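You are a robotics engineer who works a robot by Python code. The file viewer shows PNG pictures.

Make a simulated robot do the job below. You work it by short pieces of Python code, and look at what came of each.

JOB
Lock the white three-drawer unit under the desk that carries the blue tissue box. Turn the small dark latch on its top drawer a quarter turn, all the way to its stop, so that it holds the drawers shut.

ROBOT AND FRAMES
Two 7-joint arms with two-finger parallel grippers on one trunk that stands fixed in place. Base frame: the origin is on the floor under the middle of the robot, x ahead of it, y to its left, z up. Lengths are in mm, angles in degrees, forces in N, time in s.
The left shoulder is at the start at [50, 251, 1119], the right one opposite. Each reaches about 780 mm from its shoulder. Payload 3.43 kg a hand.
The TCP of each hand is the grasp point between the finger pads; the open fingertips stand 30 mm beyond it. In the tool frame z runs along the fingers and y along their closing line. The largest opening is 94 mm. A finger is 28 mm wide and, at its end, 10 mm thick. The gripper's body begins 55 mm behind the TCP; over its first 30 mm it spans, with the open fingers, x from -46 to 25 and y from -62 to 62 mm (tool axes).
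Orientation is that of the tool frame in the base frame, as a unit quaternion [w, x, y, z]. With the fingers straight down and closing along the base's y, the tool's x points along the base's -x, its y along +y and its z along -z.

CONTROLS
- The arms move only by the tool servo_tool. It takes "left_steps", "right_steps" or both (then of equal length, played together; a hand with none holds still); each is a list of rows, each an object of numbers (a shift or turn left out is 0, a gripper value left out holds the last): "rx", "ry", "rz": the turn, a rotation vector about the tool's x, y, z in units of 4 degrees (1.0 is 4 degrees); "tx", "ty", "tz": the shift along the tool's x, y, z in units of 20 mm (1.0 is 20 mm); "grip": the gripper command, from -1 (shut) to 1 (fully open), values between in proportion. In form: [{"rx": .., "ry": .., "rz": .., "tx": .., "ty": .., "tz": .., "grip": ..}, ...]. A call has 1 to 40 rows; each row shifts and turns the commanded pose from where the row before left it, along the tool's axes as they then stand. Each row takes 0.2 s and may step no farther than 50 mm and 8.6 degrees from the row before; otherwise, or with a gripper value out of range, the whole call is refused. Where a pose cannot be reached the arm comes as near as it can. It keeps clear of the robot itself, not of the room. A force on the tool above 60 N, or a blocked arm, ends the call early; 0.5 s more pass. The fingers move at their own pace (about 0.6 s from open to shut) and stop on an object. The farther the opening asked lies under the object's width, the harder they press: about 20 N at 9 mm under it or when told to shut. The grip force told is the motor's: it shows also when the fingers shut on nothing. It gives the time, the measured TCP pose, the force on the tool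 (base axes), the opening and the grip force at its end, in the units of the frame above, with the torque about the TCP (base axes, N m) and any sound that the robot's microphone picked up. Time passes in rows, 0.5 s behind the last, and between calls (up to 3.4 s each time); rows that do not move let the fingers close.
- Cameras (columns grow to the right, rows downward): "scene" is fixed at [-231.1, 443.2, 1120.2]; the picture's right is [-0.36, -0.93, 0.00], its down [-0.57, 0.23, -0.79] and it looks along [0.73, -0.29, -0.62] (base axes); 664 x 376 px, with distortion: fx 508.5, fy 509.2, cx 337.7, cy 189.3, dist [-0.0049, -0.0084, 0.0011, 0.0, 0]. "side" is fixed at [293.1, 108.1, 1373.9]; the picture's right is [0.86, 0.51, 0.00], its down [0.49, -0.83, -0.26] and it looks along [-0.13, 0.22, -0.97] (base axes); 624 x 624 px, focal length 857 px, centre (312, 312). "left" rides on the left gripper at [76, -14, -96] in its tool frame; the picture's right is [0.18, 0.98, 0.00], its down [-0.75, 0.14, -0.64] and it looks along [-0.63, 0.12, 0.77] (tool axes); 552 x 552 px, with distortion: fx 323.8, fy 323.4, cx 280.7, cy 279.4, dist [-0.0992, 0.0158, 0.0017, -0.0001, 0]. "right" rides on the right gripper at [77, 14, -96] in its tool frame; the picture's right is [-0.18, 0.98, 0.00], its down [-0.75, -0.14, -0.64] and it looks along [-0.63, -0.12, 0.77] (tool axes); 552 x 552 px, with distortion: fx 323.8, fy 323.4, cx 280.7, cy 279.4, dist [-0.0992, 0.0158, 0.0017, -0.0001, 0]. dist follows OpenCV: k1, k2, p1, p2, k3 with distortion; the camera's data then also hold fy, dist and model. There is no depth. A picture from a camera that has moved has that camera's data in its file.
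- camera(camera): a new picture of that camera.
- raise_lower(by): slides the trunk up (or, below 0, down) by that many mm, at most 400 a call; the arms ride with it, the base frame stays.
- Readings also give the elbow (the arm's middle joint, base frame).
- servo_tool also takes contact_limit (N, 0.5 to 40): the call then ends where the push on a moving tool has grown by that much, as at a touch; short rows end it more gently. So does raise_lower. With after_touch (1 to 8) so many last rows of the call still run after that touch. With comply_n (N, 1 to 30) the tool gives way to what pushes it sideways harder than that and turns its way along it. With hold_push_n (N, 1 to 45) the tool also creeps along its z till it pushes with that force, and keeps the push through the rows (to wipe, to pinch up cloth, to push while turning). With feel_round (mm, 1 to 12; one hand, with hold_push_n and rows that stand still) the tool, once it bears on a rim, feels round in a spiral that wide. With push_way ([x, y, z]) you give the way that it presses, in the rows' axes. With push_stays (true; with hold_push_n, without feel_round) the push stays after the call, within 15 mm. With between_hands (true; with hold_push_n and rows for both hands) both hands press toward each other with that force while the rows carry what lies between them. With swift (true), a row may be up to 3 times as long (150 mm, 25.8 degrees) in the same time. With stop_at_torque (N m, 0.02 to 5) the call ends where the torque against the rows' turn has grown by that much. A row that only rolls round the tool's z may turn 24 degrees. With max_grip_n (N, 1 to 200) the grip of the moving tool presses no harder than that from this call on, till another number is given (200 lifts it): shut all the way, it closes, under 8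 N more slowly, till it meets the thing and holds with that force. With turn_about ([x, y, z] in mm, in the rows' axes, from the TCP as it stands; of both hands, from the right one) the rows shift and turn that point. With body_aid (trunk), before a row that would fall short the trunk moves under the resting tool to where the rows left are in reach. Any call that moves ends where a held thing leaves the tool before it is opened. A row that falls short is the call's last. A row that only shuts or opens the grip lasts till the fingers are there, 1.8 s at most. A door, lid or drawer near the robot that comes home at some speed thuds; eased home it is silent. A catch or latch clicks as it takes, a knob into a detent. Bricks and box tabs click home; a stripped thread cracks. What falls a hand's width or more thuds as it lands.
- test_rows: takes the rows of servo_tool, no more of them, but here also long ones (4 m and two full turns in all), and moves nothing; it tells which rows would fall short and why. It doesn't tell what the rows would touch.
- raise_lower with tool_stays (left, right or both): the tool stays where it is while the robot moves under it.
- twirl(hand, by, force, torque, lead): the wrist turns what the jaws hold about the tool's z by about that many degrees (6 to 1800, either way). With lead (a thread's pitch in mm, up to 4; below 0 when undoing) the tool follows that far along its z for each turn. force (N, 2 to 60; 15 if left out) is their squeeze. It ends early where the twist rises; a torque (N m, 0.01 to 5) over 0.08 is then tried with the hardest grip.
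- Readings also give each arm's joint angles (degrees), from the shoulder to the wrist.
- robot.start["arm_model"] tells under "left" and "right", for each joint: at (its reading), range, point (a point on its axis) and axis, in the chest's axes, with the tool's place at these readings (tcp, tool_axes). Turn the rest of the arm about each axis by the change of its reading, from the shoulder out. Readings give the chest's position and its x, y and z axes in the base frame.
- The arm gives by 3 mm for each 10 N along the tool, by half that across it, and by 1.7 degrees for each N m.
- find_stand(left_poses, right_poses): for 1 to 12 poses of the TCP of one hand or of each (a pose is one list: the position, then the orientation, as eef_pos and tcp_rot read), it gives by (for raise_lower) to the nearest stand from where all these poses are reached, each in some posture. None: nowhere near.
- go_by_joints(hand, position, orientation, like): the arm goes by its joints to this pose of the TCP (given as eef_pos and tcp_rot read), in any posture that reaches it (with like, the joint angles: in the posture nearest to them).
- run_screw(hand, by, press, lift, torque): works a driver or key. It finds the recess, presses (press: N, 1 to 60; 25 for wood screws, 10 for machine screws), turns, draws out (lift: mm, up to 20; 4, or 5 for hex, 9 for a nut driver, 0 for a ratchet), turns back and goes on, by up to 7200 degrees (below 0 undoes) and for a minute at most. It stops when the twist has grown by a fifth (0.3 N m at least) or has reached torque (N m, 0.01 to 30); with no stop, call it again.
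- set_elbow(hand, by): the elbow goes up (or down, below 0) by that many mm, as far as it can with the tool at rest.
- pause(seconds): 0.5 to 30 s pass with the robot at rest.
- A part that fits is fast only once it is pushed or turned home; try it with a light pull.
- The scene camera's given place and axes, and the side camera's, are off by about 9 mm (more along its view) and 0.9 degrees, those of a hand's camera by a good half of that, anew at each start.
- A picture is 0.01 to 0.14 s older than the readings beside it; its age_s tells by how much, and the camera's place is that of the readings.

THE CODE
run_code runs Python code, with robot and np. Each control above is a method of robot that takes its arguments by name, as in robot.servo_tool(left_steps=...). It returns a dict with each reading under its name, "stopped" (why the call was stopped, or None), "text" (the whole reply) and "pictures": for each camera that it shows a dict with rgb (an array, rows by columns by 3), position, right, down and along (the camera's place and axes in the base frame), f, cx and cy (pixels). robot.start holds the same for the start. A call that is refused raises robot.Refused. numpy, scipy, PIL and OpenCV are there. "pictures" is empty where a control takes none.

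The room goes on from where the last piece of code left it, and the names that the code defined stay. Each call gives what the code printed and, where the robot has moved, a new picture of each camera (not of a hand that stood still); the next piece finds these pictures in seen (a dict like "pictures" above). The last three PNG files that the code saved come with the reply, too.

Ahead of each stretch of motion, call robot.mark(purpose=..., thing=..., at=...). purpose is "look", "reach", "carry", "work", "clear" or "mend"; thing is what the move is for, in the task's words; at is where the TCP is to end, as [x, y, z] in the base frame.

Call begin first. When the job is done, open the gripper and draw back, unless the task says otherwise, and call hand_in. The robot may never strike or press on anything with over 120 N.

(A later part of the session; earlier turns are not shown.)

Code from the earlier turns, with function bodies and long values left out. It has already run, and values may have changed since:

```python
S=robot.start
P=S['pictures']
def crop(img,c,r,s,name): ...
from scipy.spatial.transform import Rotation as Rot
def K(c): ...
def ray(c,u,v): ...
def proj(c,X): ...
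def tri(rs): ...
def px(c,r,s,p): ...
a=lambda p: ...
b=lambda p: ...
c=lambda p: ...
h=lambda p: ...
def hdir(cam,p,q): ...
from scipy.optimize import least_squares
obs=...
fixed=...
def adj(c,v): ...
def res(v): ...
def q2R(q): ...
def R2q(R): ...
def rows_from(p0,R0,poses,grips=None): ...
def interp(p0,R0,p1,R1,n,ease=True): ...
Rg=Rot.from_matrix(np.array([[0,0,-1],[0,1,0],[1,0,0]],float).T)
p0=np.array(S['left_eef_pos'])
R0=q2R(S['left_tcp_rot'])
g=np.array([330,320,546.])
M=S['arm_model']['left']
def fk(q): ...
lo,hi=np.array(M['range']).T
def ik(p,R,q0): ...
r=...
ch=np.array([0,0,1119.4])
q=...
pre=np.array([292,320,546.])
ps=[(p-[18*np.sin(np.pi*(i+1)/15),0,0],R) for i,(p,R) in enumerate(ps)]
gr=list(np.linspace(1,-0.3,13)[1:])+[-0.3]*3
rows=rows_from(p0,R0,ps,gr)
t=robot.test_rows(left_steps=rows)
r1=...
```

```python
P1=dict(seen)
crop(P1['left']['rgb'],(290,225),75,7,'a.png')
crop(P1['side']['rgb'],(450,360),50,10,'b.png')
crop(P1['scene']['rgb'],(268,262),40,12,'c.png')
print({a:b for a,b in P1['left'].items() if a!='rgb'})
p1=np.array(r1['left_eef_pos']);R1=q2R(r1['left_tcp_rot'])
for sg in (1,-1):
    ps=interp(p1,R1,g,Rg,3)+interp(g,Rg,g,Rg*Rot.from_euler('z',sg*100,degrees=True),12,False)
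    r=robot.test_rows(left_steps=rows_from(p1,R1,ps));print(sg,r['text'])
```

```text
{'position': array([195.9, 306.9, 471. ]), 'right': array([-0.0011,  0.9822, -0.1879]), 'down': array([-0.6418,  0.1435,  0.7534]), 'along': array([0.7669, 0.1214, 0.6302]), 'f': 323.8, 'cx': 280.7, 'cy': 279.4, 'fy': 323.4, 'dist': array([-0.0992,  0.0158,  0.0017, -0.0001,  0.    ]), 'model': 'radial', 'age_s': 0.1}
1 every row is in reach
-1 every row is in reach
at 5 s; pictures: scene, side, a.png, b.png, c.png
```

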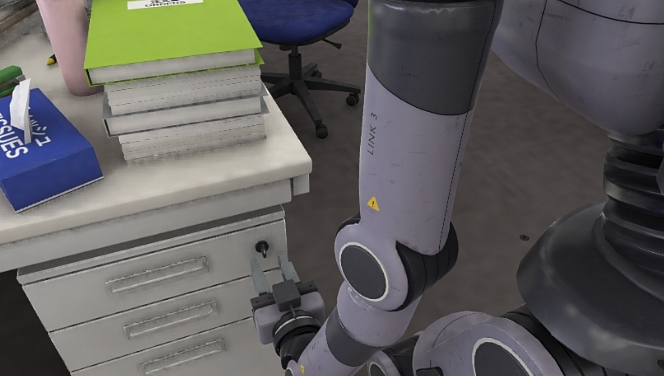

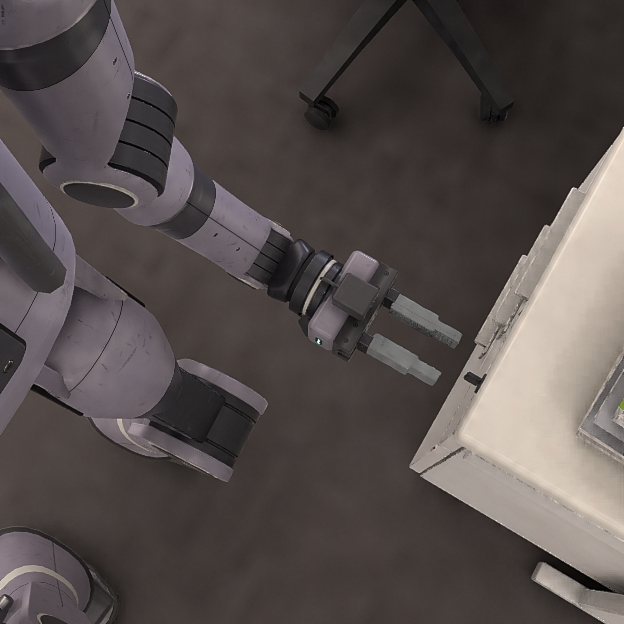

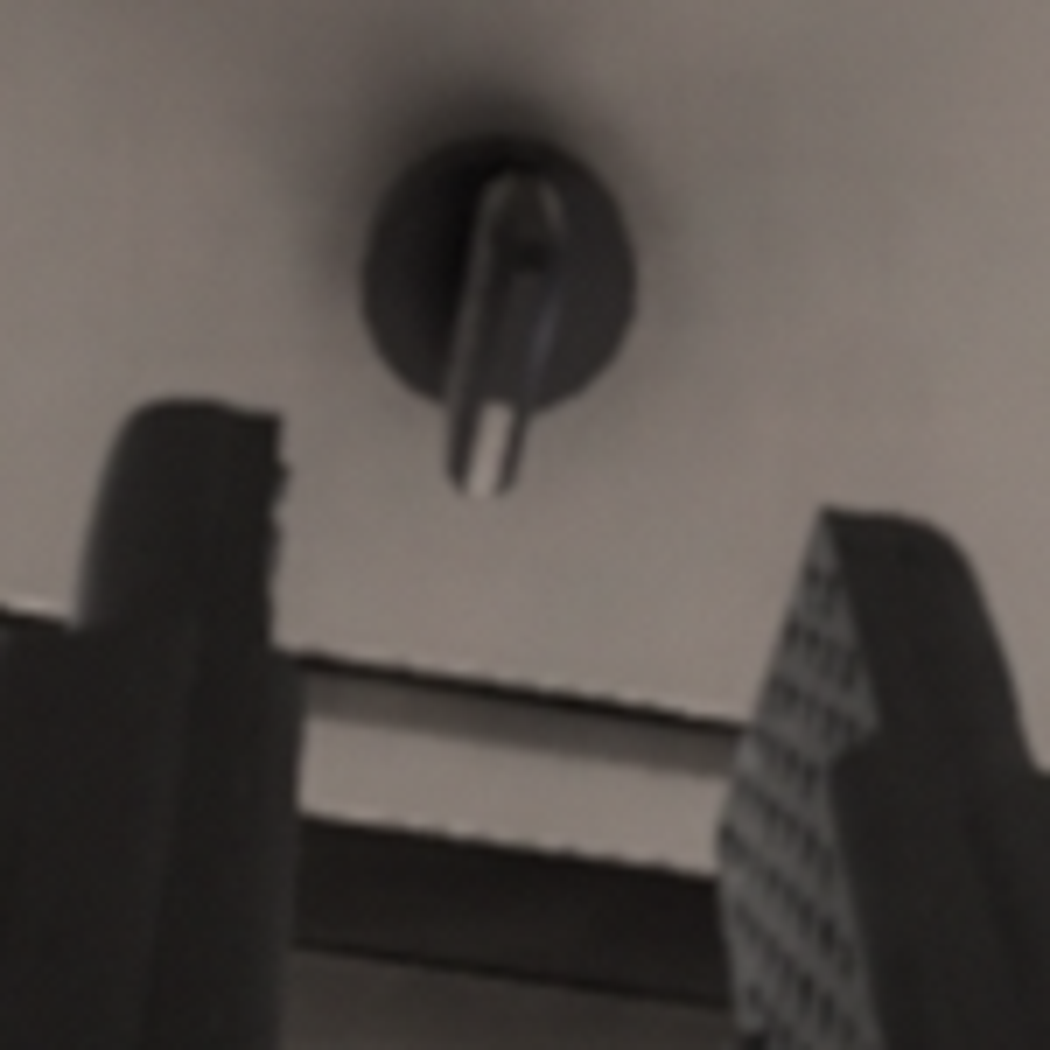

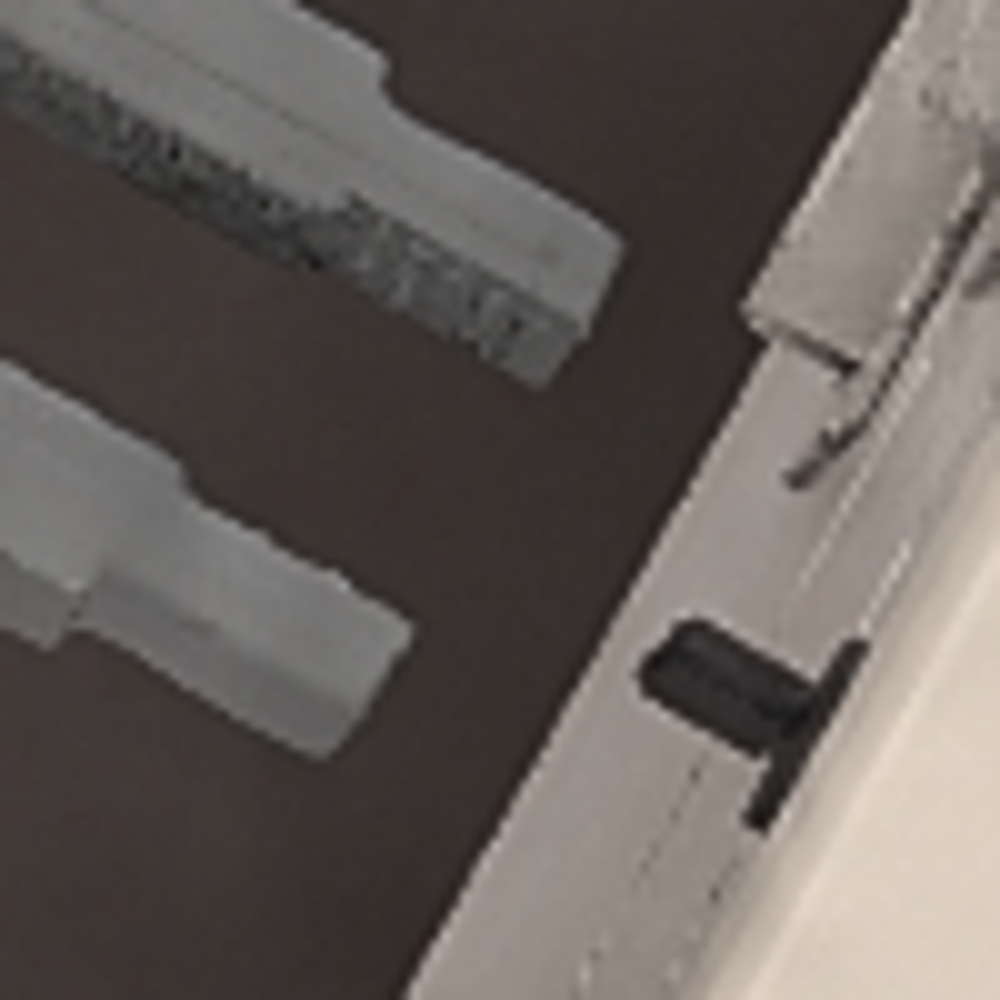

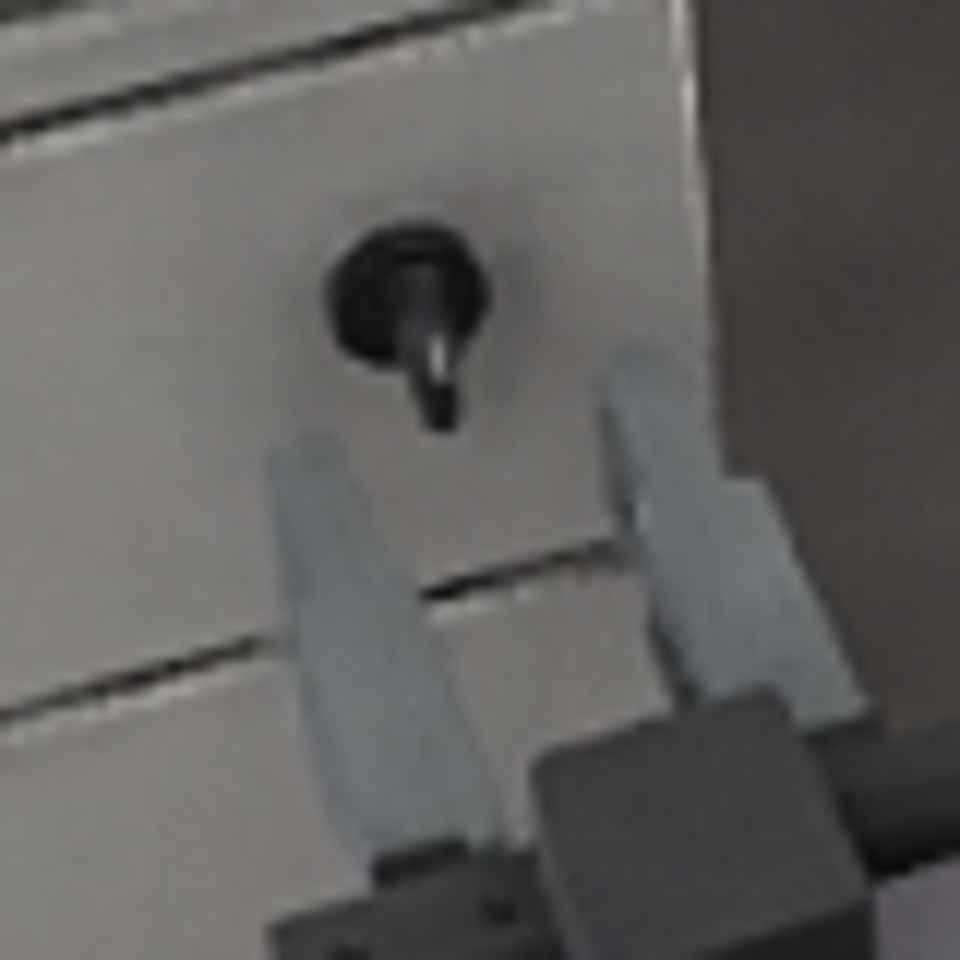

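```python
L1=lambda p:px((290,225),75,7,p); D1=lambda p:px((450,360),50,10,p); C1=lambda p:px((268,262),40,12,p)
L0=lambda p:px((213,212),30,14,p); C0=lambda p:px((262,248),30,14,p); D0=lambda p:px((475,380),30,14,p)
obs2=[o for o in obs if o[0] not in('tip',)]+[('base','left1',L1((499,288))),
('mark','left',L0((428,280))),('mark','scene',C0((457,470))),('mark','left1',L1((489,451))),
('tip','left',L0((440,255))),('tip','scene',C0((458,500))),('tip','side',D0((298,348))),('tip','left1',L1((502,385))),
('mr','left1',(219,45))]
# (cam, pose idx, sx, sy, px)
fx=[('left1',1,1,1,L1((824,507))),('left1',1,-1,1,L1((717,830))),('left1',1,1,-1,L1((281,415))),
('left',0,1,1,h((790,467))),('left',0,-1,1,h((750,555))),('left',0,1,-1,h((372,397))),
('side',1,-1,1,D1((588,335))),('side',1,1,1,D1((543,390))),('side',1,-1,-1,D1((415,628))),
('scene',1,-1,1,C1((338,432))),('scene',1,-1,-1,C1((605,350)))]
poses=[(p0,R0,94.1),(p1,R1,33.0)]
names2=sorted(set(o[0] for o in obs2))
PP=dict(P);PP['left1']=P1['left']
X0={n:tri([ray(PP[o[1]],*o[2]) for o in obs2 if o[0]==n])[0] for n in names2}
def adjh(c,R,v): return adj(c,np.r_[R.apply(v[:3]),R.apply(v[3:])])
def mk(v): return dict(scene=adj(P['scene'],v[:6]),side=adj(P['side'],v[6:12]),left=adjh(P['left'],R0,v[12:18]),left1=adjh(P1['left'],R1,v[12:18]))
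def res2(v):
    C=mk(v);w,zt,dg=v[18:21]
    X={n:v[21+3*i:24+3*i] for i,n in enumerate(names2)}
    r=[]
    for n,k,p in obs2:r+=list((proj(C[k],X[n])[0]-p)/(0.6 if n in('base','mark','tip') else 1.2))
    for k,i,sx,sy,p in fx:
        pp,RR,gp=poses[i];r+=list((proj(C[k],pp+RR.apply([sx*w,sy*(gp/2+dg),zt]))[0]-p)/0.7)
    for k,x,p in fixed:r+=list((proj(C[k],x)[0]-p)/2)
    r+=list(v[:18]/np.array(([5.5]*3+[.55]*3)*2+[3]*3+[.3]*3))+[(w-13)/3,(zt-30)/1,dg/1]
    r+=[(X['ml'][2]-X['mr'][2]),(X['ll'][2]-X['lr'][2])]
    r+=list((X['ml']-X['tl'])[:2]/1.5)+list((X['ml']-X['ll'])[:2]/1.5)+list((X['mr']-X['lr'])[:2]/1.5)+list((X['mr']-X['br'])[:2]/1.5)
    return r
sol2=least_squares(res2,np.r_[np.zeros(18),13,30,0,np.concatenate([X0[n] for n in names2])])
print(sol2.cost,sol2.x[:18].reshape(3,6).round(2),sol2.x[18:21])
for i,n in enumerate(names2):print(n,sol2.x[21+3*i:24+3*i].round(1))
print(np.round(sol2.fun,1))
C=mk(sol2.x)
def onx(c,p,x):
    o,d=ray(c,*p);return o+d*(x-o[0])/d[0]
Xb=sol2.x[21:24]
print('disc',onx(C['left1'],L1((363,275)),Xb[0]),onx(C['left1'],L1((636,295)),Xb[0]),onx(C['left1'],L1((490,420)),Xb[0]))
xt=sol2.x[21+3*names2.index('tip')]
print('wing',[onx(C['left1'],L1(p),xt).round(1) for p in [(481,498),(525,270),(465,380),(538,385)]])
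print('yaw',hdir(C['left'],h((372,492)),h((1100,599))),hdir(C['left'],h((366,373)),h((996,484))),hdir(C['side'],h((918,872)),h((1120,480))))
```

```text
40.43108141119179 [[-1.31 -4.91  5.19 -0.89  0.23 -0.83]
 [ 1.4  -4.5   0.42  0.19 -0.02 -0.11]
 [ 3.8  -5.27  0.29 -0.12  0.25 -0.13]] [13.21460955 30.34509592  0.71035558]
base [361.2 319.1 539.6]
br [367.3 275.5  67.1]
ll [366.1 654.3 370.2]
lr [366.5 276.8 370.2]
mark [344.5 319.1 544.9]
ml [365.4 654.7 478. ]
mr [366.7 276.6 478.2]
tip [345.2 319.2 539.9]
tl [365.  655.2 582.1]
[ 0.7  0.4  0.7 -0.3  0.5  0.8  0.3  0.1 -0.1  0.3 -0.1 -0.2  0.1  0.2
  0.2 -1.  -0.1 -0.2  0.1  0.3  0.3 -0.3 -0.2 -0.1 -0.2 -0.   0.2 -0.7
  0.4 -0.3 -0.1  0.3  0.2  0.4  0.5  0.7 -0.1  0.1  0.3  0.3  0.5  0.4
 -0.3  0.9  0.3  0.3  0.  -0.2  0.5  2.2  0.7  1.8  1.9  2.4 -0.7 -2.1
 -1.2 -2.7 -2.4 -2.7 -0.4 -1.  -0.3 -0.3  0.3 -0.2 -0.5 -0.4 -1.5  1.
  0.3 -2.  -0.2 -1.6  0.2 -0.8  0.5 -0.7 -0.2 -0.9  0.9 -1.6  0.4 -1.5
  0.3 -0.8  0.1  0.3 -0.  -0.2  1.3 -1.8  0.1 -0.4  0.8 -0.4  0.1  0.3
  0.7 -0.2  0.1  0.3 -0.3 -0.5  0.2  0.1 -0.1 -0.4  0.8]
disc [361.17087602 308.52809047 540.36325642] [361.17087602 329.64914472 537.98713162] [361.17087602 320.63501787 550.78893005]
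wing [array([345.2, 319.4, 549.2]), array([345.2, 318.9, 530.8]), array([345.2, 316.4, 539.9]), array([345.2, 321.6, 539.3])]
yaw 0.5794048078517483 0.25947969673684834 1.3329453655688297
at 5 s; pictures: none, as the robot has not moved
```

```python
ax_t={k:(R0.inv().apply(P['left'][k])+R1.inv().apply(P1['left'][k]))/2 for k in('right','down','along')}
def handcam(p,R,v):
    c=dict(P['left']);c['position']=p+R.apply(np.array([76.3,-14,-96])+v[:3])
    for k in ax_t:c[k]=(R*Rot.from_rotvec(np.radians(v[3:]))).apply(ax_t[k])
    return c
def mk3(v): return dict(scene=adj(P['scene'],v[:6]),side=adj(P['side'],v[6:12]),left=handcam(p0+v[-6:-3],R0,v[12:18]),left1=handcam(p1+v[-3:],R1,v[12:18]))
def res3(v):
    C=mk3(v);w,zt,dg=v[18:21]
    X={n:v[21+3*i:24+3*i] for i,n in enumerate(names2)}
    r=[]
    for n,k,p in obs2:r+=list((proj(C[k],X[n])[0]-p)/(0.6 if n in('base','mark','tip') else 1.2))
    for k,i,sx,sy,p in fx:
        pp,RR,gp=poses[i];pp=pp+(v[-6:-3],v[-3:])[i];r+=list((proj(C[k],pp+RR.apply([sx*w,sy*(gp/2+dg),zt]))[0]-p)/0.7)
    for k,x,p in fixed:r+=list((proj(C[k],x)[0]-p)/2)
    r+=list(v[:18]/np.array(([5.5]*3+[.55]*3)*2+[3]*3+[.3]*3))+[(w-13)/3,(zt-30)/1,dg/1]+list(v[-6:]/0.7)
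    r+=[(X['ml'][2]-X['mr'][2]),(X['ll'][2]-X['lr'][2])]
    r+=list((X['ml']-X['tl'])[:2]/1.5)+list((X['ml']-X['ll'])[:2]/1.5)+list((X['mr']-X['lr'])[:2]/1.5)+list((X['mr']-X['br'])[:2]/1.5)
    return r
sol3=least_squares(res3,np.r_[sol2.x,np.zeros(6)])
print(sol3.cost,sol3.x[:18].reshape(3,6).round(2),sol3.x[18:21],sol3.x[-6:].round(1))
for i,n in enumerate(names2):print(n,sol3.x[21+3*i:24+3*i].round(1))
print(np.round(sol3.fun,1))
g=np.array([328,319,540.])
for sg in (1,-1):
    ps=interp(p1,R1,g,Rg,3)+interp(g,Rg,g,Rg*Rot.from_euler('z',sg*100,degrees=True),12,False)
    r=robot.test_rows(left_steps=rows_from(p1,R1,ps));print(sg,r['text'])
print(fk(np.array(r1['left_joint angles']))[0]+r1['chest position'])
```

```text
18.293037654978004 [[-1.59 -5.42  5.43 -0.88  0.21 -0.82]
 [ 1.25 -4.83 -0.13  0.2  -0.04 -0.01]
 [ 3.93 -4.87 -1.46 -0.06  0.17 -0.02]] [13.33990214 30.09414222  0.82730434] [ 0.3  0.5  0.2  0.2 -0.5  0.4]
base [360.9 318.8 540.3]
br [367.3 275.2  69.6]
ll [366.3 654.2 370.6]
lr [366.6 276.5 370.5]
mark [344.2 319.  545.7]
ml [365.5 654.5 478.3]
mr [366.8 276.2 478.4]
tip [344.9 319.  540.6]
tl [365.  655.  582.5]
[ 0.6  0.4  0.5 -0.2  0.5  0.5  0.3  0.1 -0.2  0.3 -0.1 -0.2 -0.   0.1
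  0.2 -0.9 -0.2 -0.1  0.   0.2  0.3 -0.3 -0.2 -0.1 -0.3 -0.   0.3 -0.7
  0.3 -0.4 -0.   0.3 -0.1  0.4  0.4  0.7  0.   0.1  0.1  0.4  0.4  0.4
 -0.3  0.5  0.3  0.2  0.1 -0.2 -0.4  0.   0.1 -0.   1.   0.4  0.2 -0.1
 -0.5 -0.6 -1.2 -0.4 -0.3 -0.9 -0.3 -0.2  0.2  0.2 -0.4 -0.5 -1.2  0.9
  0.2 -1.9 -0.3 -1.5  0.1 -0.7  0.4 -0.6 -0.3 -1.   1.  -1.6  0.4 -1.5
  0.2 -0.9 -0.   0.4 -0.1 -0.   1.3 -1.6 -0.5 -0.2  0.6 -0.1  0.1  0.1
  0.8  0.4  0.6  0.3  0.2 -0.7  0.5 -0.1  0.1  0.3 -0.3 -0.5  0.2  0.1
 -0.2 -0.4  0.7]
1 left hand would fall short: row 3 (row 3: the arm is stretched; short by 7.0 mm and 0.0 degrees; the last pose is in reach with the trunk moved by -50.0 mm; with body_aid the robot looks for a place from which the rows are in reach)
-1 left hand would fall short: row 3 (row 3: the arm is stretched; short by 7.0 mm and 0.0 degrees; the last pose is in reach with the trunk moved by -50.0 mm; with body_aid the robot looks for a place from which the rows are in reach)
[290.86142085 322.85809115 547.87362621]
at 5 s; pictures: scene, side
```

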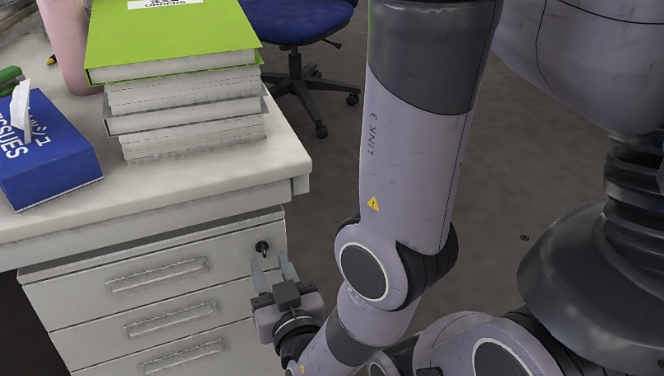

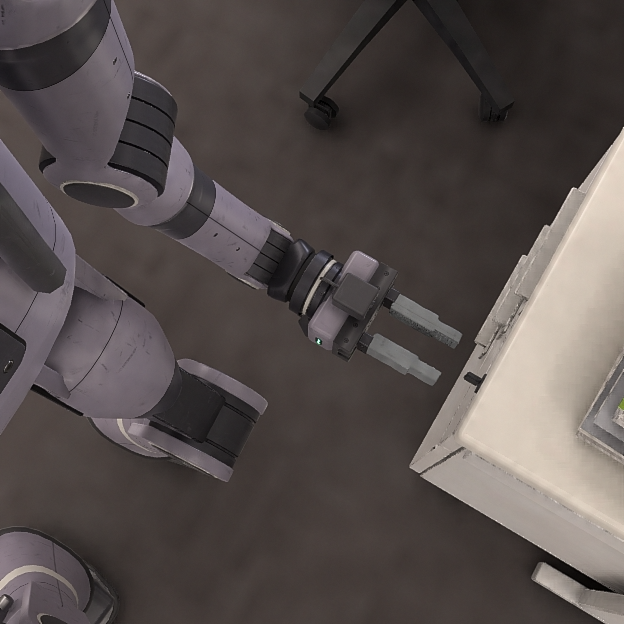

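```python
g=np.array([327.5,319.2,540.3])
robot.mark(purpose='reach',thing='small dark latch on the top drawer',at=[float(x) for x in g])
r2=robot.raise_lower(by=-60,tool_stays='left');print(r2['text'])
p2=np.array(r2['left_eef_pos']);R2=q2R(r2['left_tcp_rot'])
ok=True
for sg in (1,-1):
    ps=interp(p2,R2,g,Rg,3)+interp(g,Rg,g,Rg*Rot.from_euler('z',sg*100,degrees=True),12,False)
    r=robot.test_rows(left_steps=rows_from(p2,R2,ps));print(sg,r['text']);ok&='every row' in r['text']
if ok and r2['stopped'] is None:
    ps=interp(p2,R2,g,Rg,7)
    r3=robot.servo_tool(left_steps=rows_from(p2,R2,ps,[-0.55]*7),contact_limit=5);print(r3['text'])
```

```text
clock: 6.0
left_eef_pos: [291.3, 321.2, 547.2]
left_tcp_rot: [0.706, 0.002, 0.708, -0.001]
left_contact_force: [-0.3, -0.5, -0.1]
left_moment: [0.01, 0.03, 0.01]
left_finger_gap: 33.0
left_gripper_force: 0.2
left_joint angles: [-19.2, -2.7, 22.5, 54.3, -26.1, 59.1, 19.2]
left_elbow: [-29.9, 246.1, 794.4]
left hand out of reach, approached as far as the arm can: row 1
right_eef_pos: [450.1, 1.7, 689.3]
right_tcp_rot: [0.0, 0.001, 1.0, 0.0]
right_contact_force: [0.4, 0.6, 0.4]
right_moment: [0.0, -0.03, 0.03]
right_finger_gap: 94.1
right_gripper_force: 0.1
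right_joint angles: [74.5, 0.9, -108.1, 65.4, -97.2, 67.2, -111.5]
right_elbow: [336.2, -238.3, 992.4]
trunk travel left (down, up): [-294.0, 137.0]
chest position: [-0.2, -0.4, 1079.3]
chest axes: [[1.0, 0.0, -0.0001], [0.0, 1.0, 0.0], [0.0001, 0.0, 1.0]]
1 every row is in reach
-1 every row is in reach
clock: 8.0
left_eef_pos: [327.4, 319.1, 538.9]
left_tcp_rot: [0.706, 0.001, 0.708, 0.001]
left_contact_force: [1.0, 0.6, -0.1]
left_moment: [0.01, 0.01, -0.01]
left_finger_gap: 21.2
left_gripper_force: 0.0
left_joint angles: [-12.6, -1.7, 22.1, 47.8, -26.0, 58.5, 17.6]
left_elbow: [3.5, 248.8, 783.9]
right_eef_pos: [450.1, 1.7, 689.3]
right_tcp_rot: [0.0, 0.001, 1.0, 0.0]
right_contact_force: [-0.8, -0.3, 0.0]
right_moment: [0.0, -0.01, 0.01]
right_finger_gap: 94.1
right_gripper_force: 0.1
right_joint angles: [74.5, 0.9, -108.1, 65.3, -97.3, 67.2, -111.5]
right_elbow: [336.2, -238.3, 992.4]
left joints allow a turn about the tool's z of: [10.0, -170.0]
trunk travel left (down, up): [-294.0, 137.0]
chest position: [-0.2, -0.4, 1079.7]
chest axes: [[1.0, 0.0, -0.0001], [0.0, 1.0, 0.0], [0.0001, 0.0, 1.0]]
at 8 s; pictures: scene, right, left, side
```

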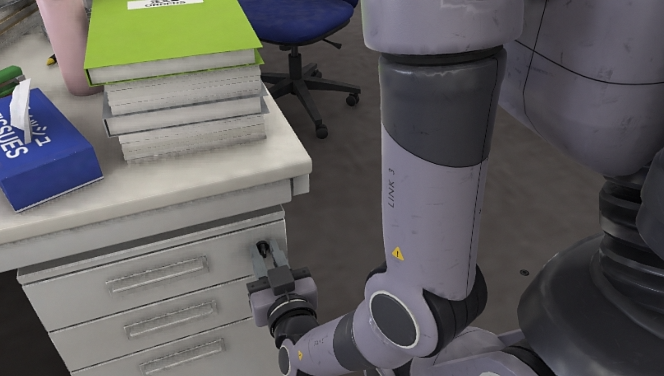

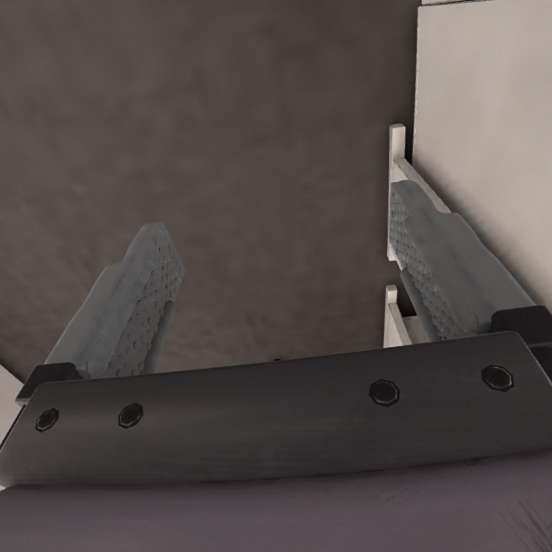

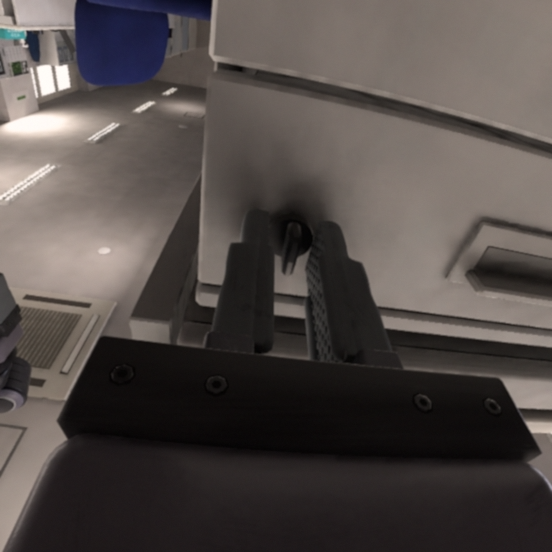

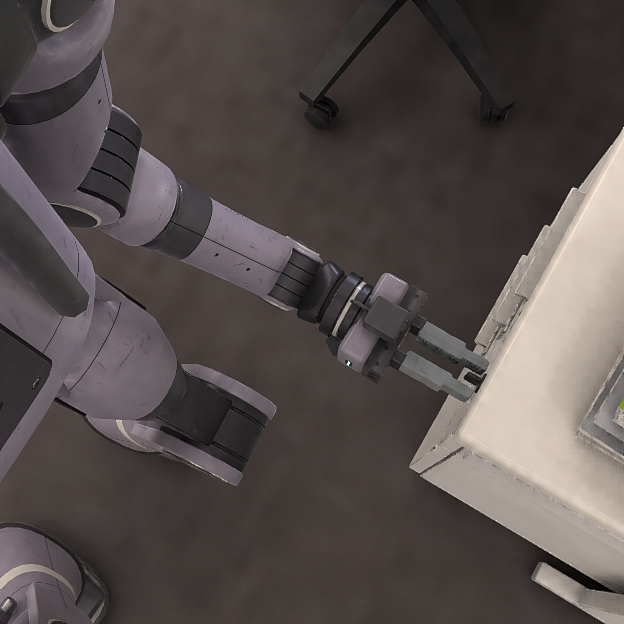

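```python
P3=dict(seen)
p3=np.array(r3['left_eef_pos']);R3=q2R(r3['left_tcp_rot'])
gam=lambda im:(255*(im/255.)**0.6).astype(np.uint8)
crop(gam(P3['left']['rgb']),(292,245),50,10,'a.png')
crop(P3['side']['rgb'],(470,378),35,14,'b.png')
c3=handcam(p3,R3,sol3.x[12:18])
X={n:sol3.x[21+3*i:24+3*i] for i,n in enumerate(names2)}
for n in('base','mark','tip'):print(n,(proj(c3,X[n])[0]+.5-[242,195])*10)
for sg in (1,-1):
    print(robot.test_rows(left_steps=[dict(rz=sg*1.0)]*25)['text'])
```

```text
base [454.69903717 445.61605352]
mark [440.21501672 747.58695536]
tip [462.94606282 647.93891956]
every row is in reach
every row is in reach
at 8 s; pictures: scene, side, a.png, b.png
```

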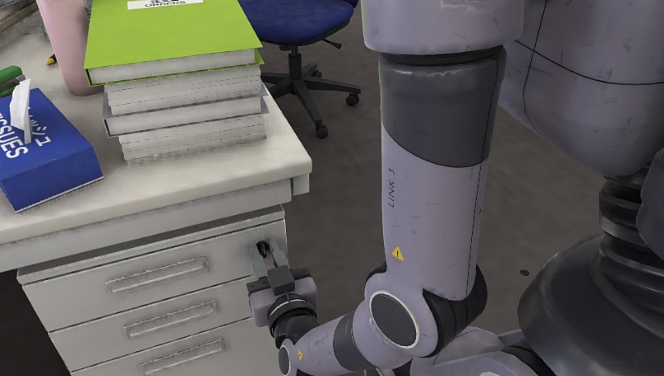

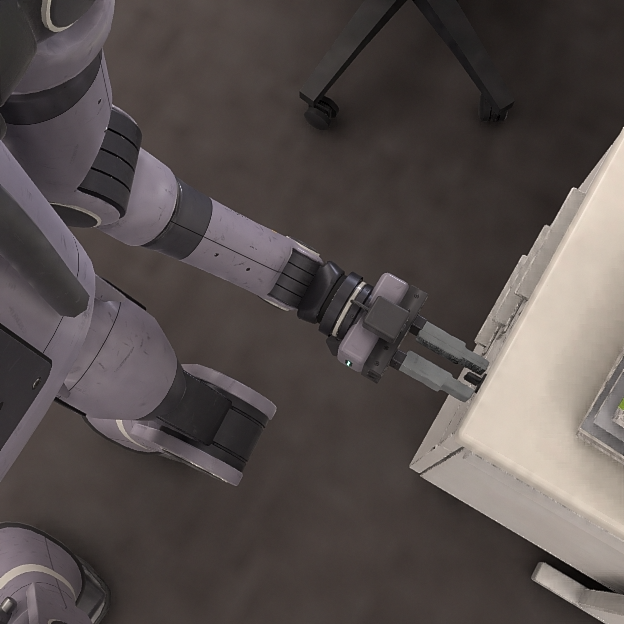

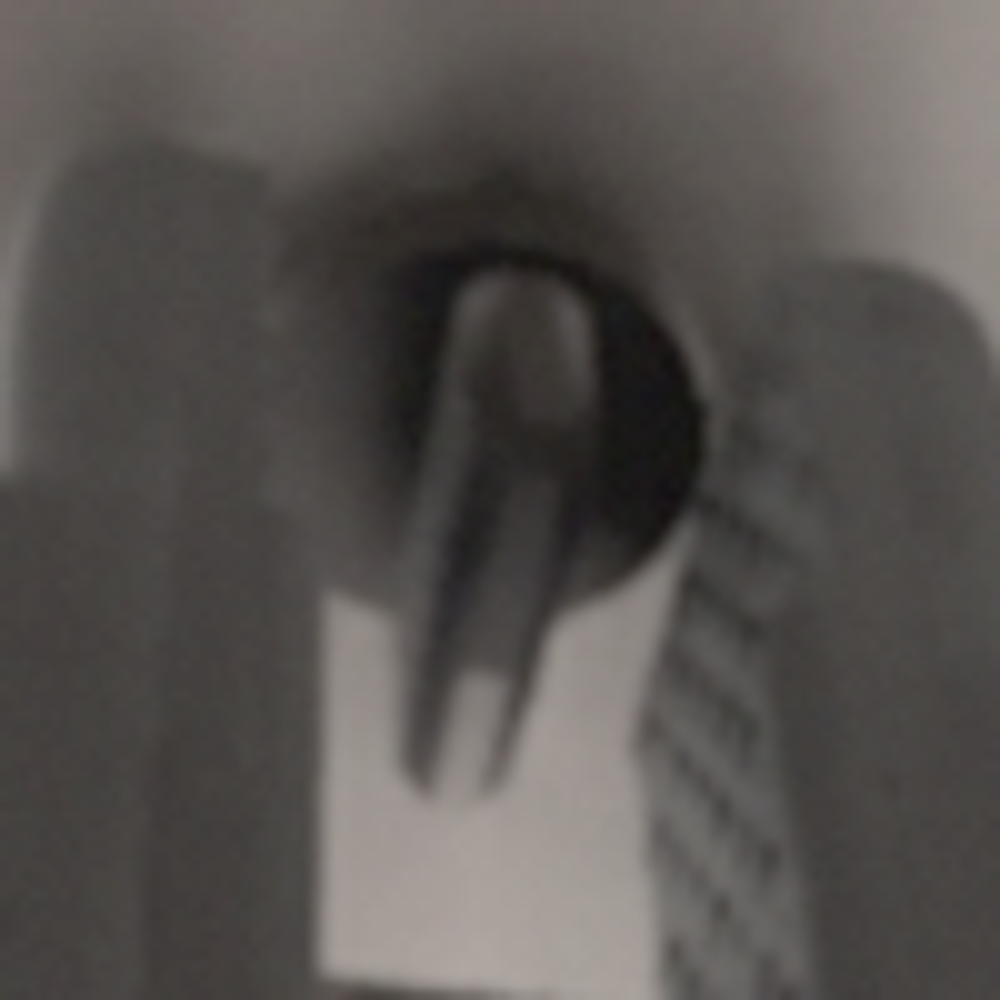

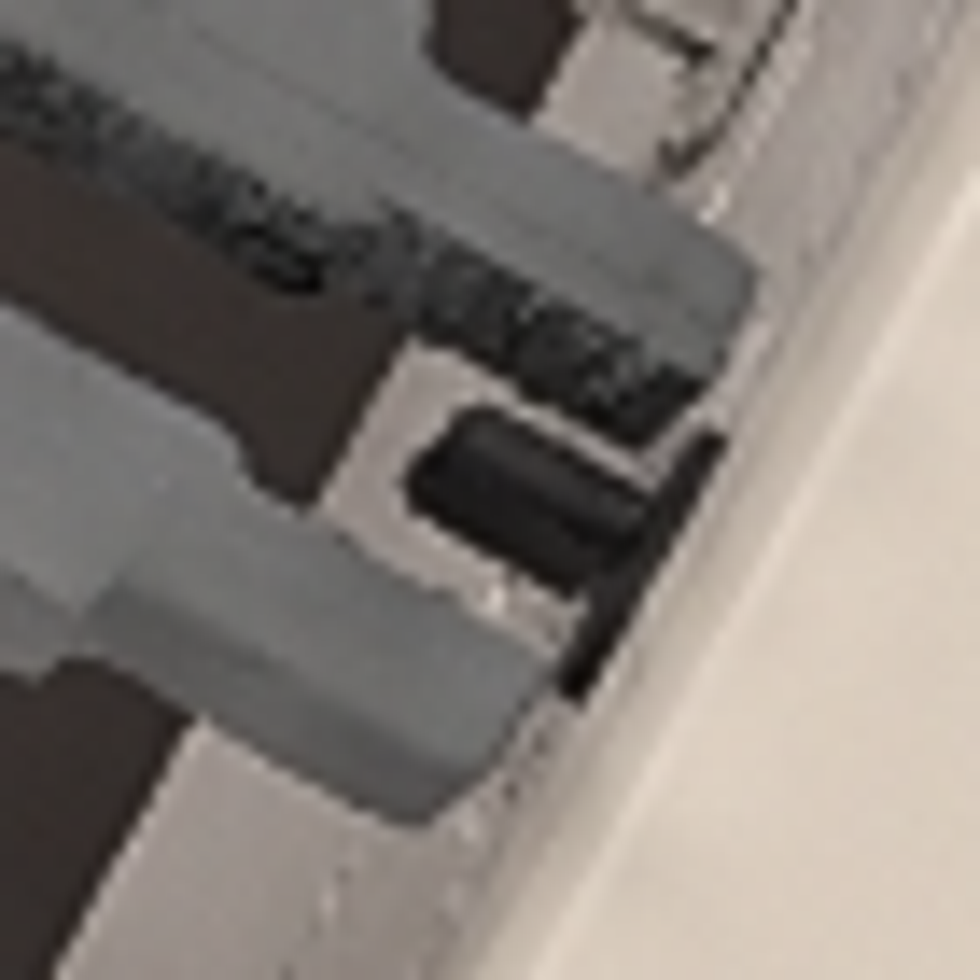

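```python
L3=lambda p:px((292,245),50,10,p)
m=onx(c3,L3((470,735)),344.4);print('mark',m, 'axis',m-[0,0,5.3])
d=R3.inv().apply(m-[0,0,5.3]-p3);print(d)
dx,dy=float(np.clip(d[0],-1.2,1.2)),float(np.clip(d[1]*0.8,-1.2,1.2))
robot.mark(purpose='reach',thing='small dark latch on the top drawer',at=[327.5,320,539.6])
r4=robot.servo_tool(left_steps=[dict(tx=dx/20,ty=dy/20,grip=-1),dict(grip=-1)]);print(r4['text'])
if r4['stopped'] is None and 1<r4['left_finger_gap']<9 and np.linalg.norm(r4['left_contact_force'])<8:
    robot.mark(purpose='work',thing='small dark latch on the top drawer',at=[327.5,320,539.6])
    deg=[2,2,3,3,4]+[6]*10+[5,4,3,2,2,2,2]
    print(sum(deg))
    r5=robot.servo_tool(left_steps=[dict(rz=x/4) for x in deg],stop_at_torque=0.2);print(r5['text'])
    print('roll',np.degrees((R3.inv()*q2R(r5['left_tcp_rot'])).as_rotvec()))
```

```text
mark [344.4        320.15885017 544.88848513] axis [344.4        320.15885017 539.58848513]
[-0.73357463  1.06086157 16.9979886 ]
clock: 8.7
left_eef_pos: [326.9, 320.3, 540.7]
left_tcp_rot: [0.705, 0.001, 0.709, 0.003]
left_contact_force: [0.3, -1.4, 0.4]
left_moment: [-0.03, -0.01, -0.13]
left_finger_gap: 5.6
left_gripper_force: 20.4
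left_joint angles: [-12.9, -1.8, 22.2, 48.5, -25.9, 58.1, 17.7]
left_elbow: [-0.6, 248.0, 784.5]
right_eef_pos: [450.1, 1.6, 689.3]
right_tcp_rot: [0.0, 0.001, 1.0, 0.0]
right_contact_force: [-0.2, -0.1, -0.5]
right_moment: [0.01, 0.01, -0.04]
right_finger_gap: 94.1
right_gripper_force: 0.0
right_joint angles: [74.5, 0.9, -108.1, 65.3, -97.3, 67.2, -111.5]
right_elbow: [336.2, -238.3, 992.4]
left joints allow a turn about the tool's z of: [10.0, -170.0]
trunk travel left (down, up): [-294.0, 137.0]
chest position: [-0.3, -0.4, 1079.7]
chest axes: [[1.0, 0.0, 0.0], [0.0, 1.0, 0.0], [0.0, 0.0, 1.0]]
94
clock: 13.5
left_eef_pos: [327.5, 318.6, 540.2]
left_tcp_rot: [0.5, 0.501, 0.5, 0.499]
left_contact_force: [0.1, -1.1, -0.7]
left_moment: [-0.14, -0.07, -0.02]
left_finger_gap: 5.3
left_gripper_force: 20.4
left_joint angles: [-12.7, -2.8, 24.7, 48.9, -29.3, 58.6, -70.7]
left_elbow: [4.6, 244.6, 784.7]
right_eef_pos: [450.1, 1.7, 689.3]
right_tcp_rot: [0.0, 0.001, 1.0, 0.0]
right_contact_force: [0.2, -0.4, 0.0]
right_moment: [0.02, -0.02, 0.03]
right_finger_gap: 94.1
right_gripper_force: 0.0
right_joint angles: [74.6, 1.0, -108.1, 65.5, -97.2, 67.3, -111.4]
right_elbow: [336.0, -237.7, 994.8]
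left joints allow a turn about the tool's z of: [0.0, -270.0]
trunk travel left (down, up): [-294.0, 137.0]
chest position: [-1.1, 0.3, 1078.8]
chest axes: [[1.0, 0.0, -0.0001], [0.0, 1.0, 0.0], [0.0001, 0.0, 1.0]]
heard: click
stopped in row 22 (left hand): the torque grew by the amount asked; the commanded pose is now the measured one
roll [ 5.26810826e-02 -1.27503490e-01  8.98380426e+01]
at 14 s; pictures: scene, left, side
```

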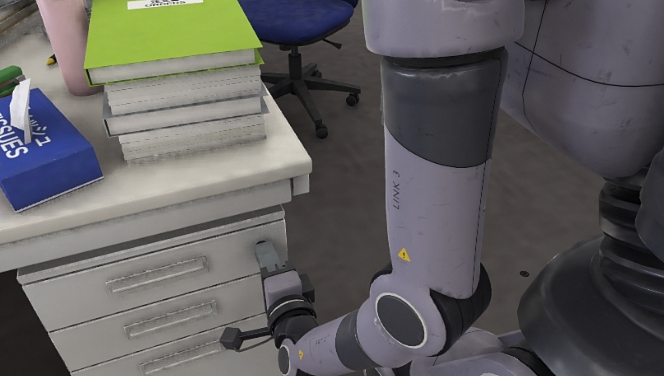

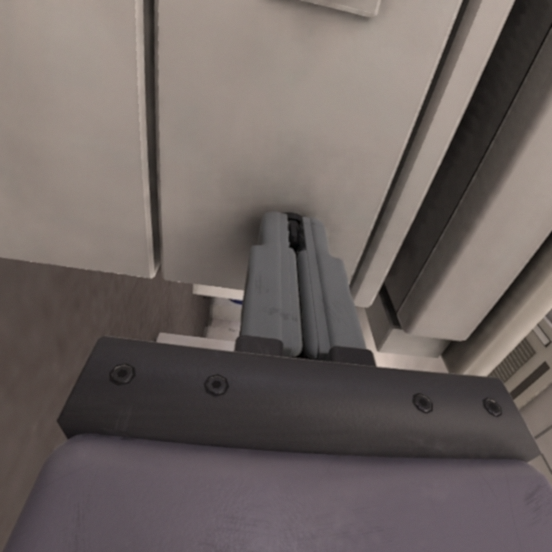

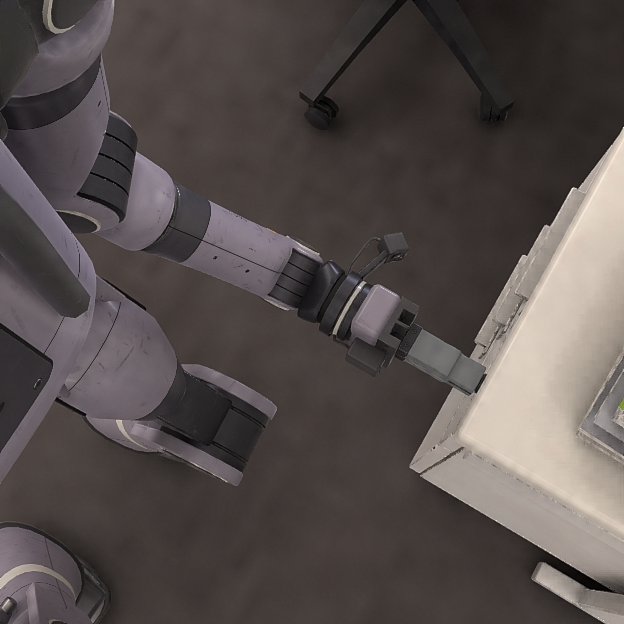

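```python
rows=[dict(grip=-0.45)]+[dict(tz=-z/20,grip=gg) for z,gg in zip([5,12,18,20,15,8],[-0.2,0.2,0.6,1,1,1])]
t=robot.test_rows(left_steps=rows);print(t['text'])
if 'every row' in t['text']:
    robot.mark(purpose='clear',thing='small dark latch on the top drawer',at=[249.5,318.6,540.2])
    r6=robot.servo_tool(left_steps=rows);print(r6['text'])
    pl=robot.camera(camera='left')['pictures']['left']
    p6=np.array(r6['left_eef_pos']);R6=q2R(r6['left_tcp_rot'])
    c6=handcam(p6,R6,sol3.x[12:18]);u=proj(c6,[353,319.5,540])[0].round().astype(int);print(u)
    crop(gam(pl['rgb']),tuple(u),35,14,'a.png')
    crop(robot.camera(camera='scene')['pictures']['scene']['rgb'],(262,248),30,14,'b.png')
    crop(robot.camera(camera='side')['pictures']['side']['rgb'],(475,380),30,14,'c.png')
```

```text
every row is in reach
clock: 15.8
left_eef_pos: [249.5, 318.7, 539.5]
left_tcp_rot: [0.499, 0.502, 0.5, 0.499]
left_contact_force: [-0.7, -0.2, 0.1]
left_moment: [-0.01, 0.02, 0.03]
left_finger_gap: 93.8
left_gripper_force: 0.1
left_joint angles: [-23.3, -1.8, 20.8, 52.7, -22.2, 63.7, -73.0]
left_elbow: [-54.1, 249.4, 797.7]
right_eef_pos: [450.0, 1.8, 689.3]
right_tcp_rot: [0.0, 0.001, 1.0, 0.0]
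right_contact_force: [-0.1, 0.1, 0.7]
right_moment: [-0.01, 0.01, -0.01]
right_finger_gap: 94.1
right_gripper_force: 0.0
right_joint angles: [74.6, 1.0, -108.1, 65.6, -97.2, 67.3, -111.4]
right_elbow: [336.0, -237.7, 994.8]
left joints allow a turn about the tool's z of: [10.0, -130.0]
trunk travel left (down, up): [-294.0, 137.0]
chest position: [-1.2, 0.3, 1078.7]
chest axes: [[1.0, 0.0, 0.0], [0.0, 1.0, 0.0], [0.0, 0.0, 1.0]]
[288 178]
at 16 s; pictures: scene, left, side, a.png, b.png, c.png
```

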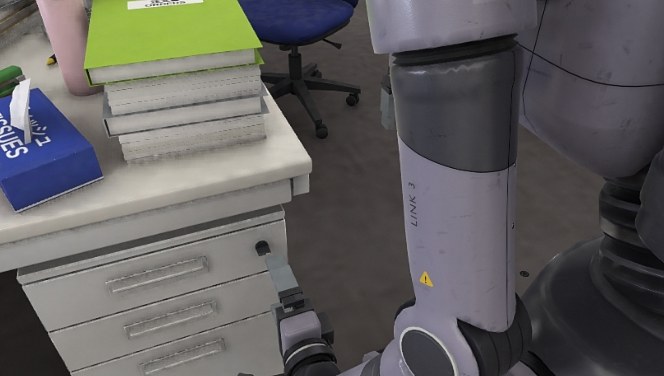

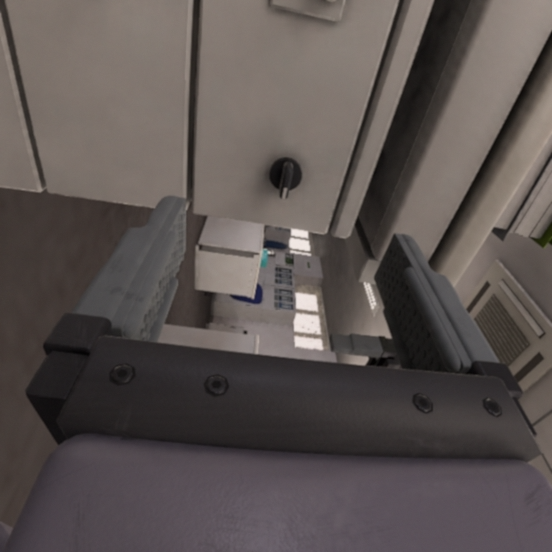

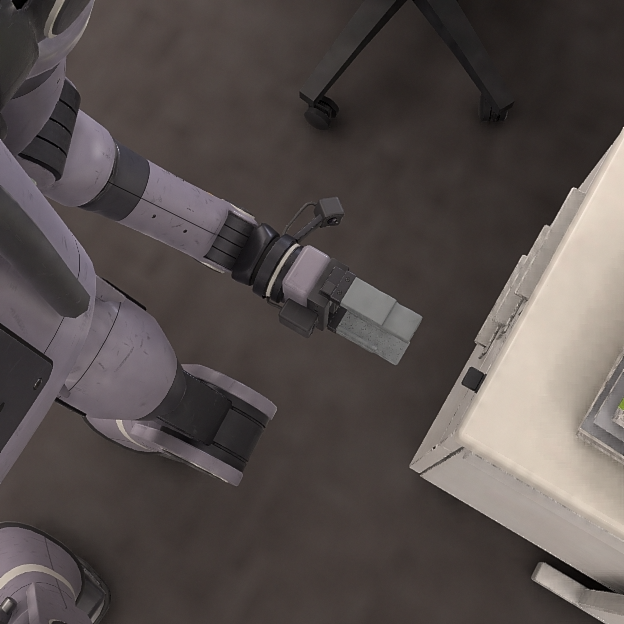

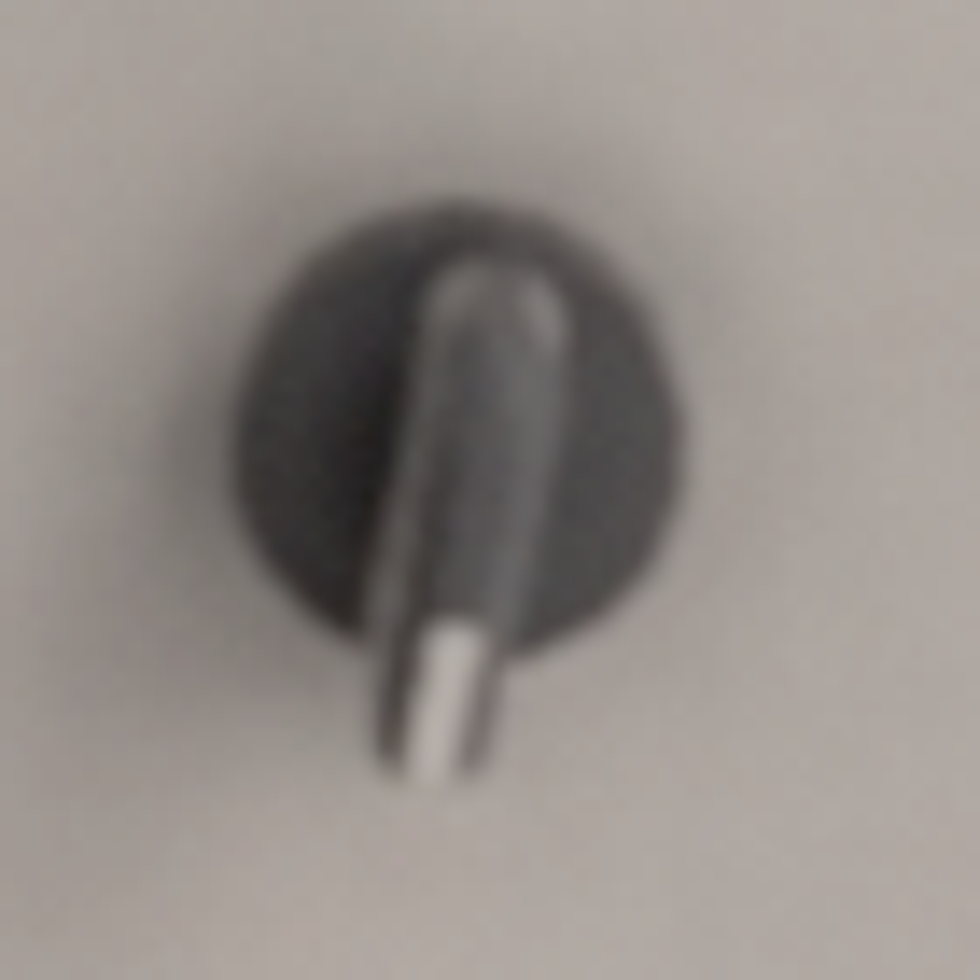

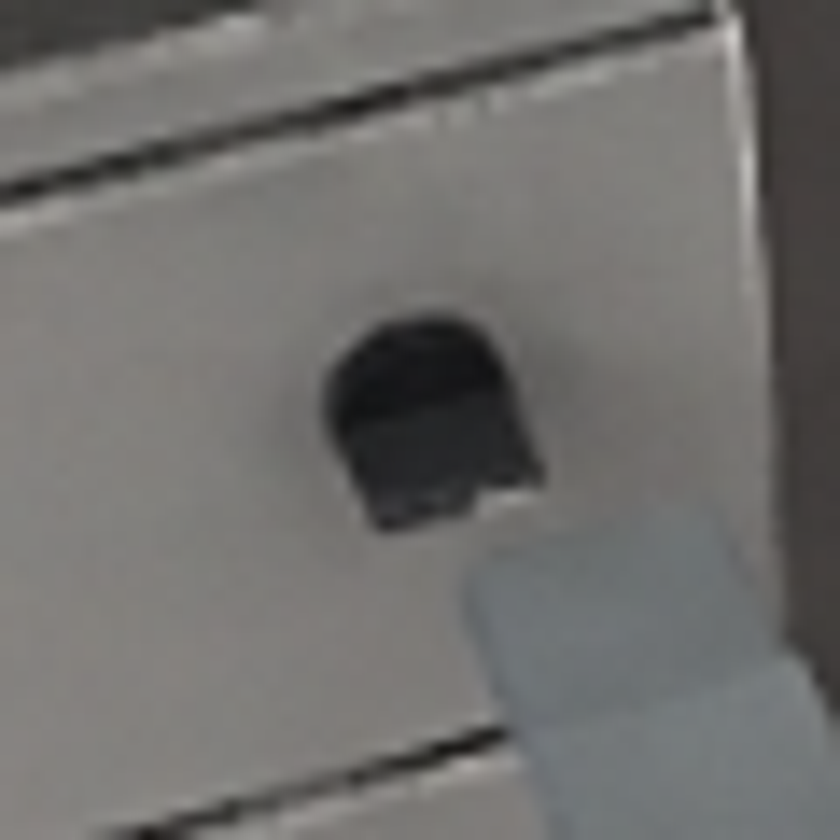

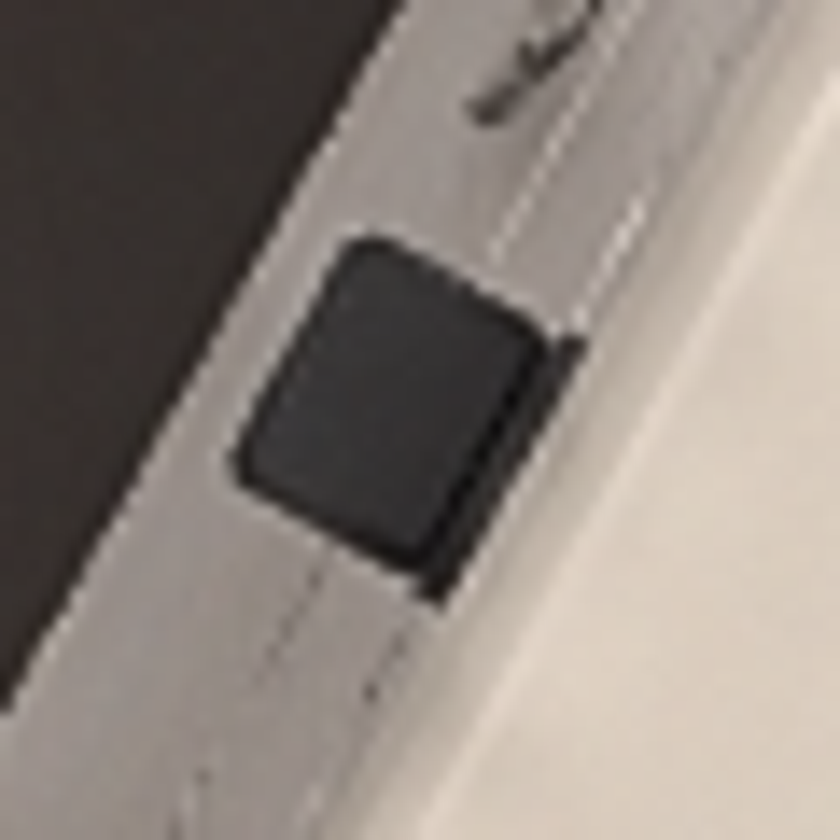

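Request:
hand_in()

```text
Handed in.
```

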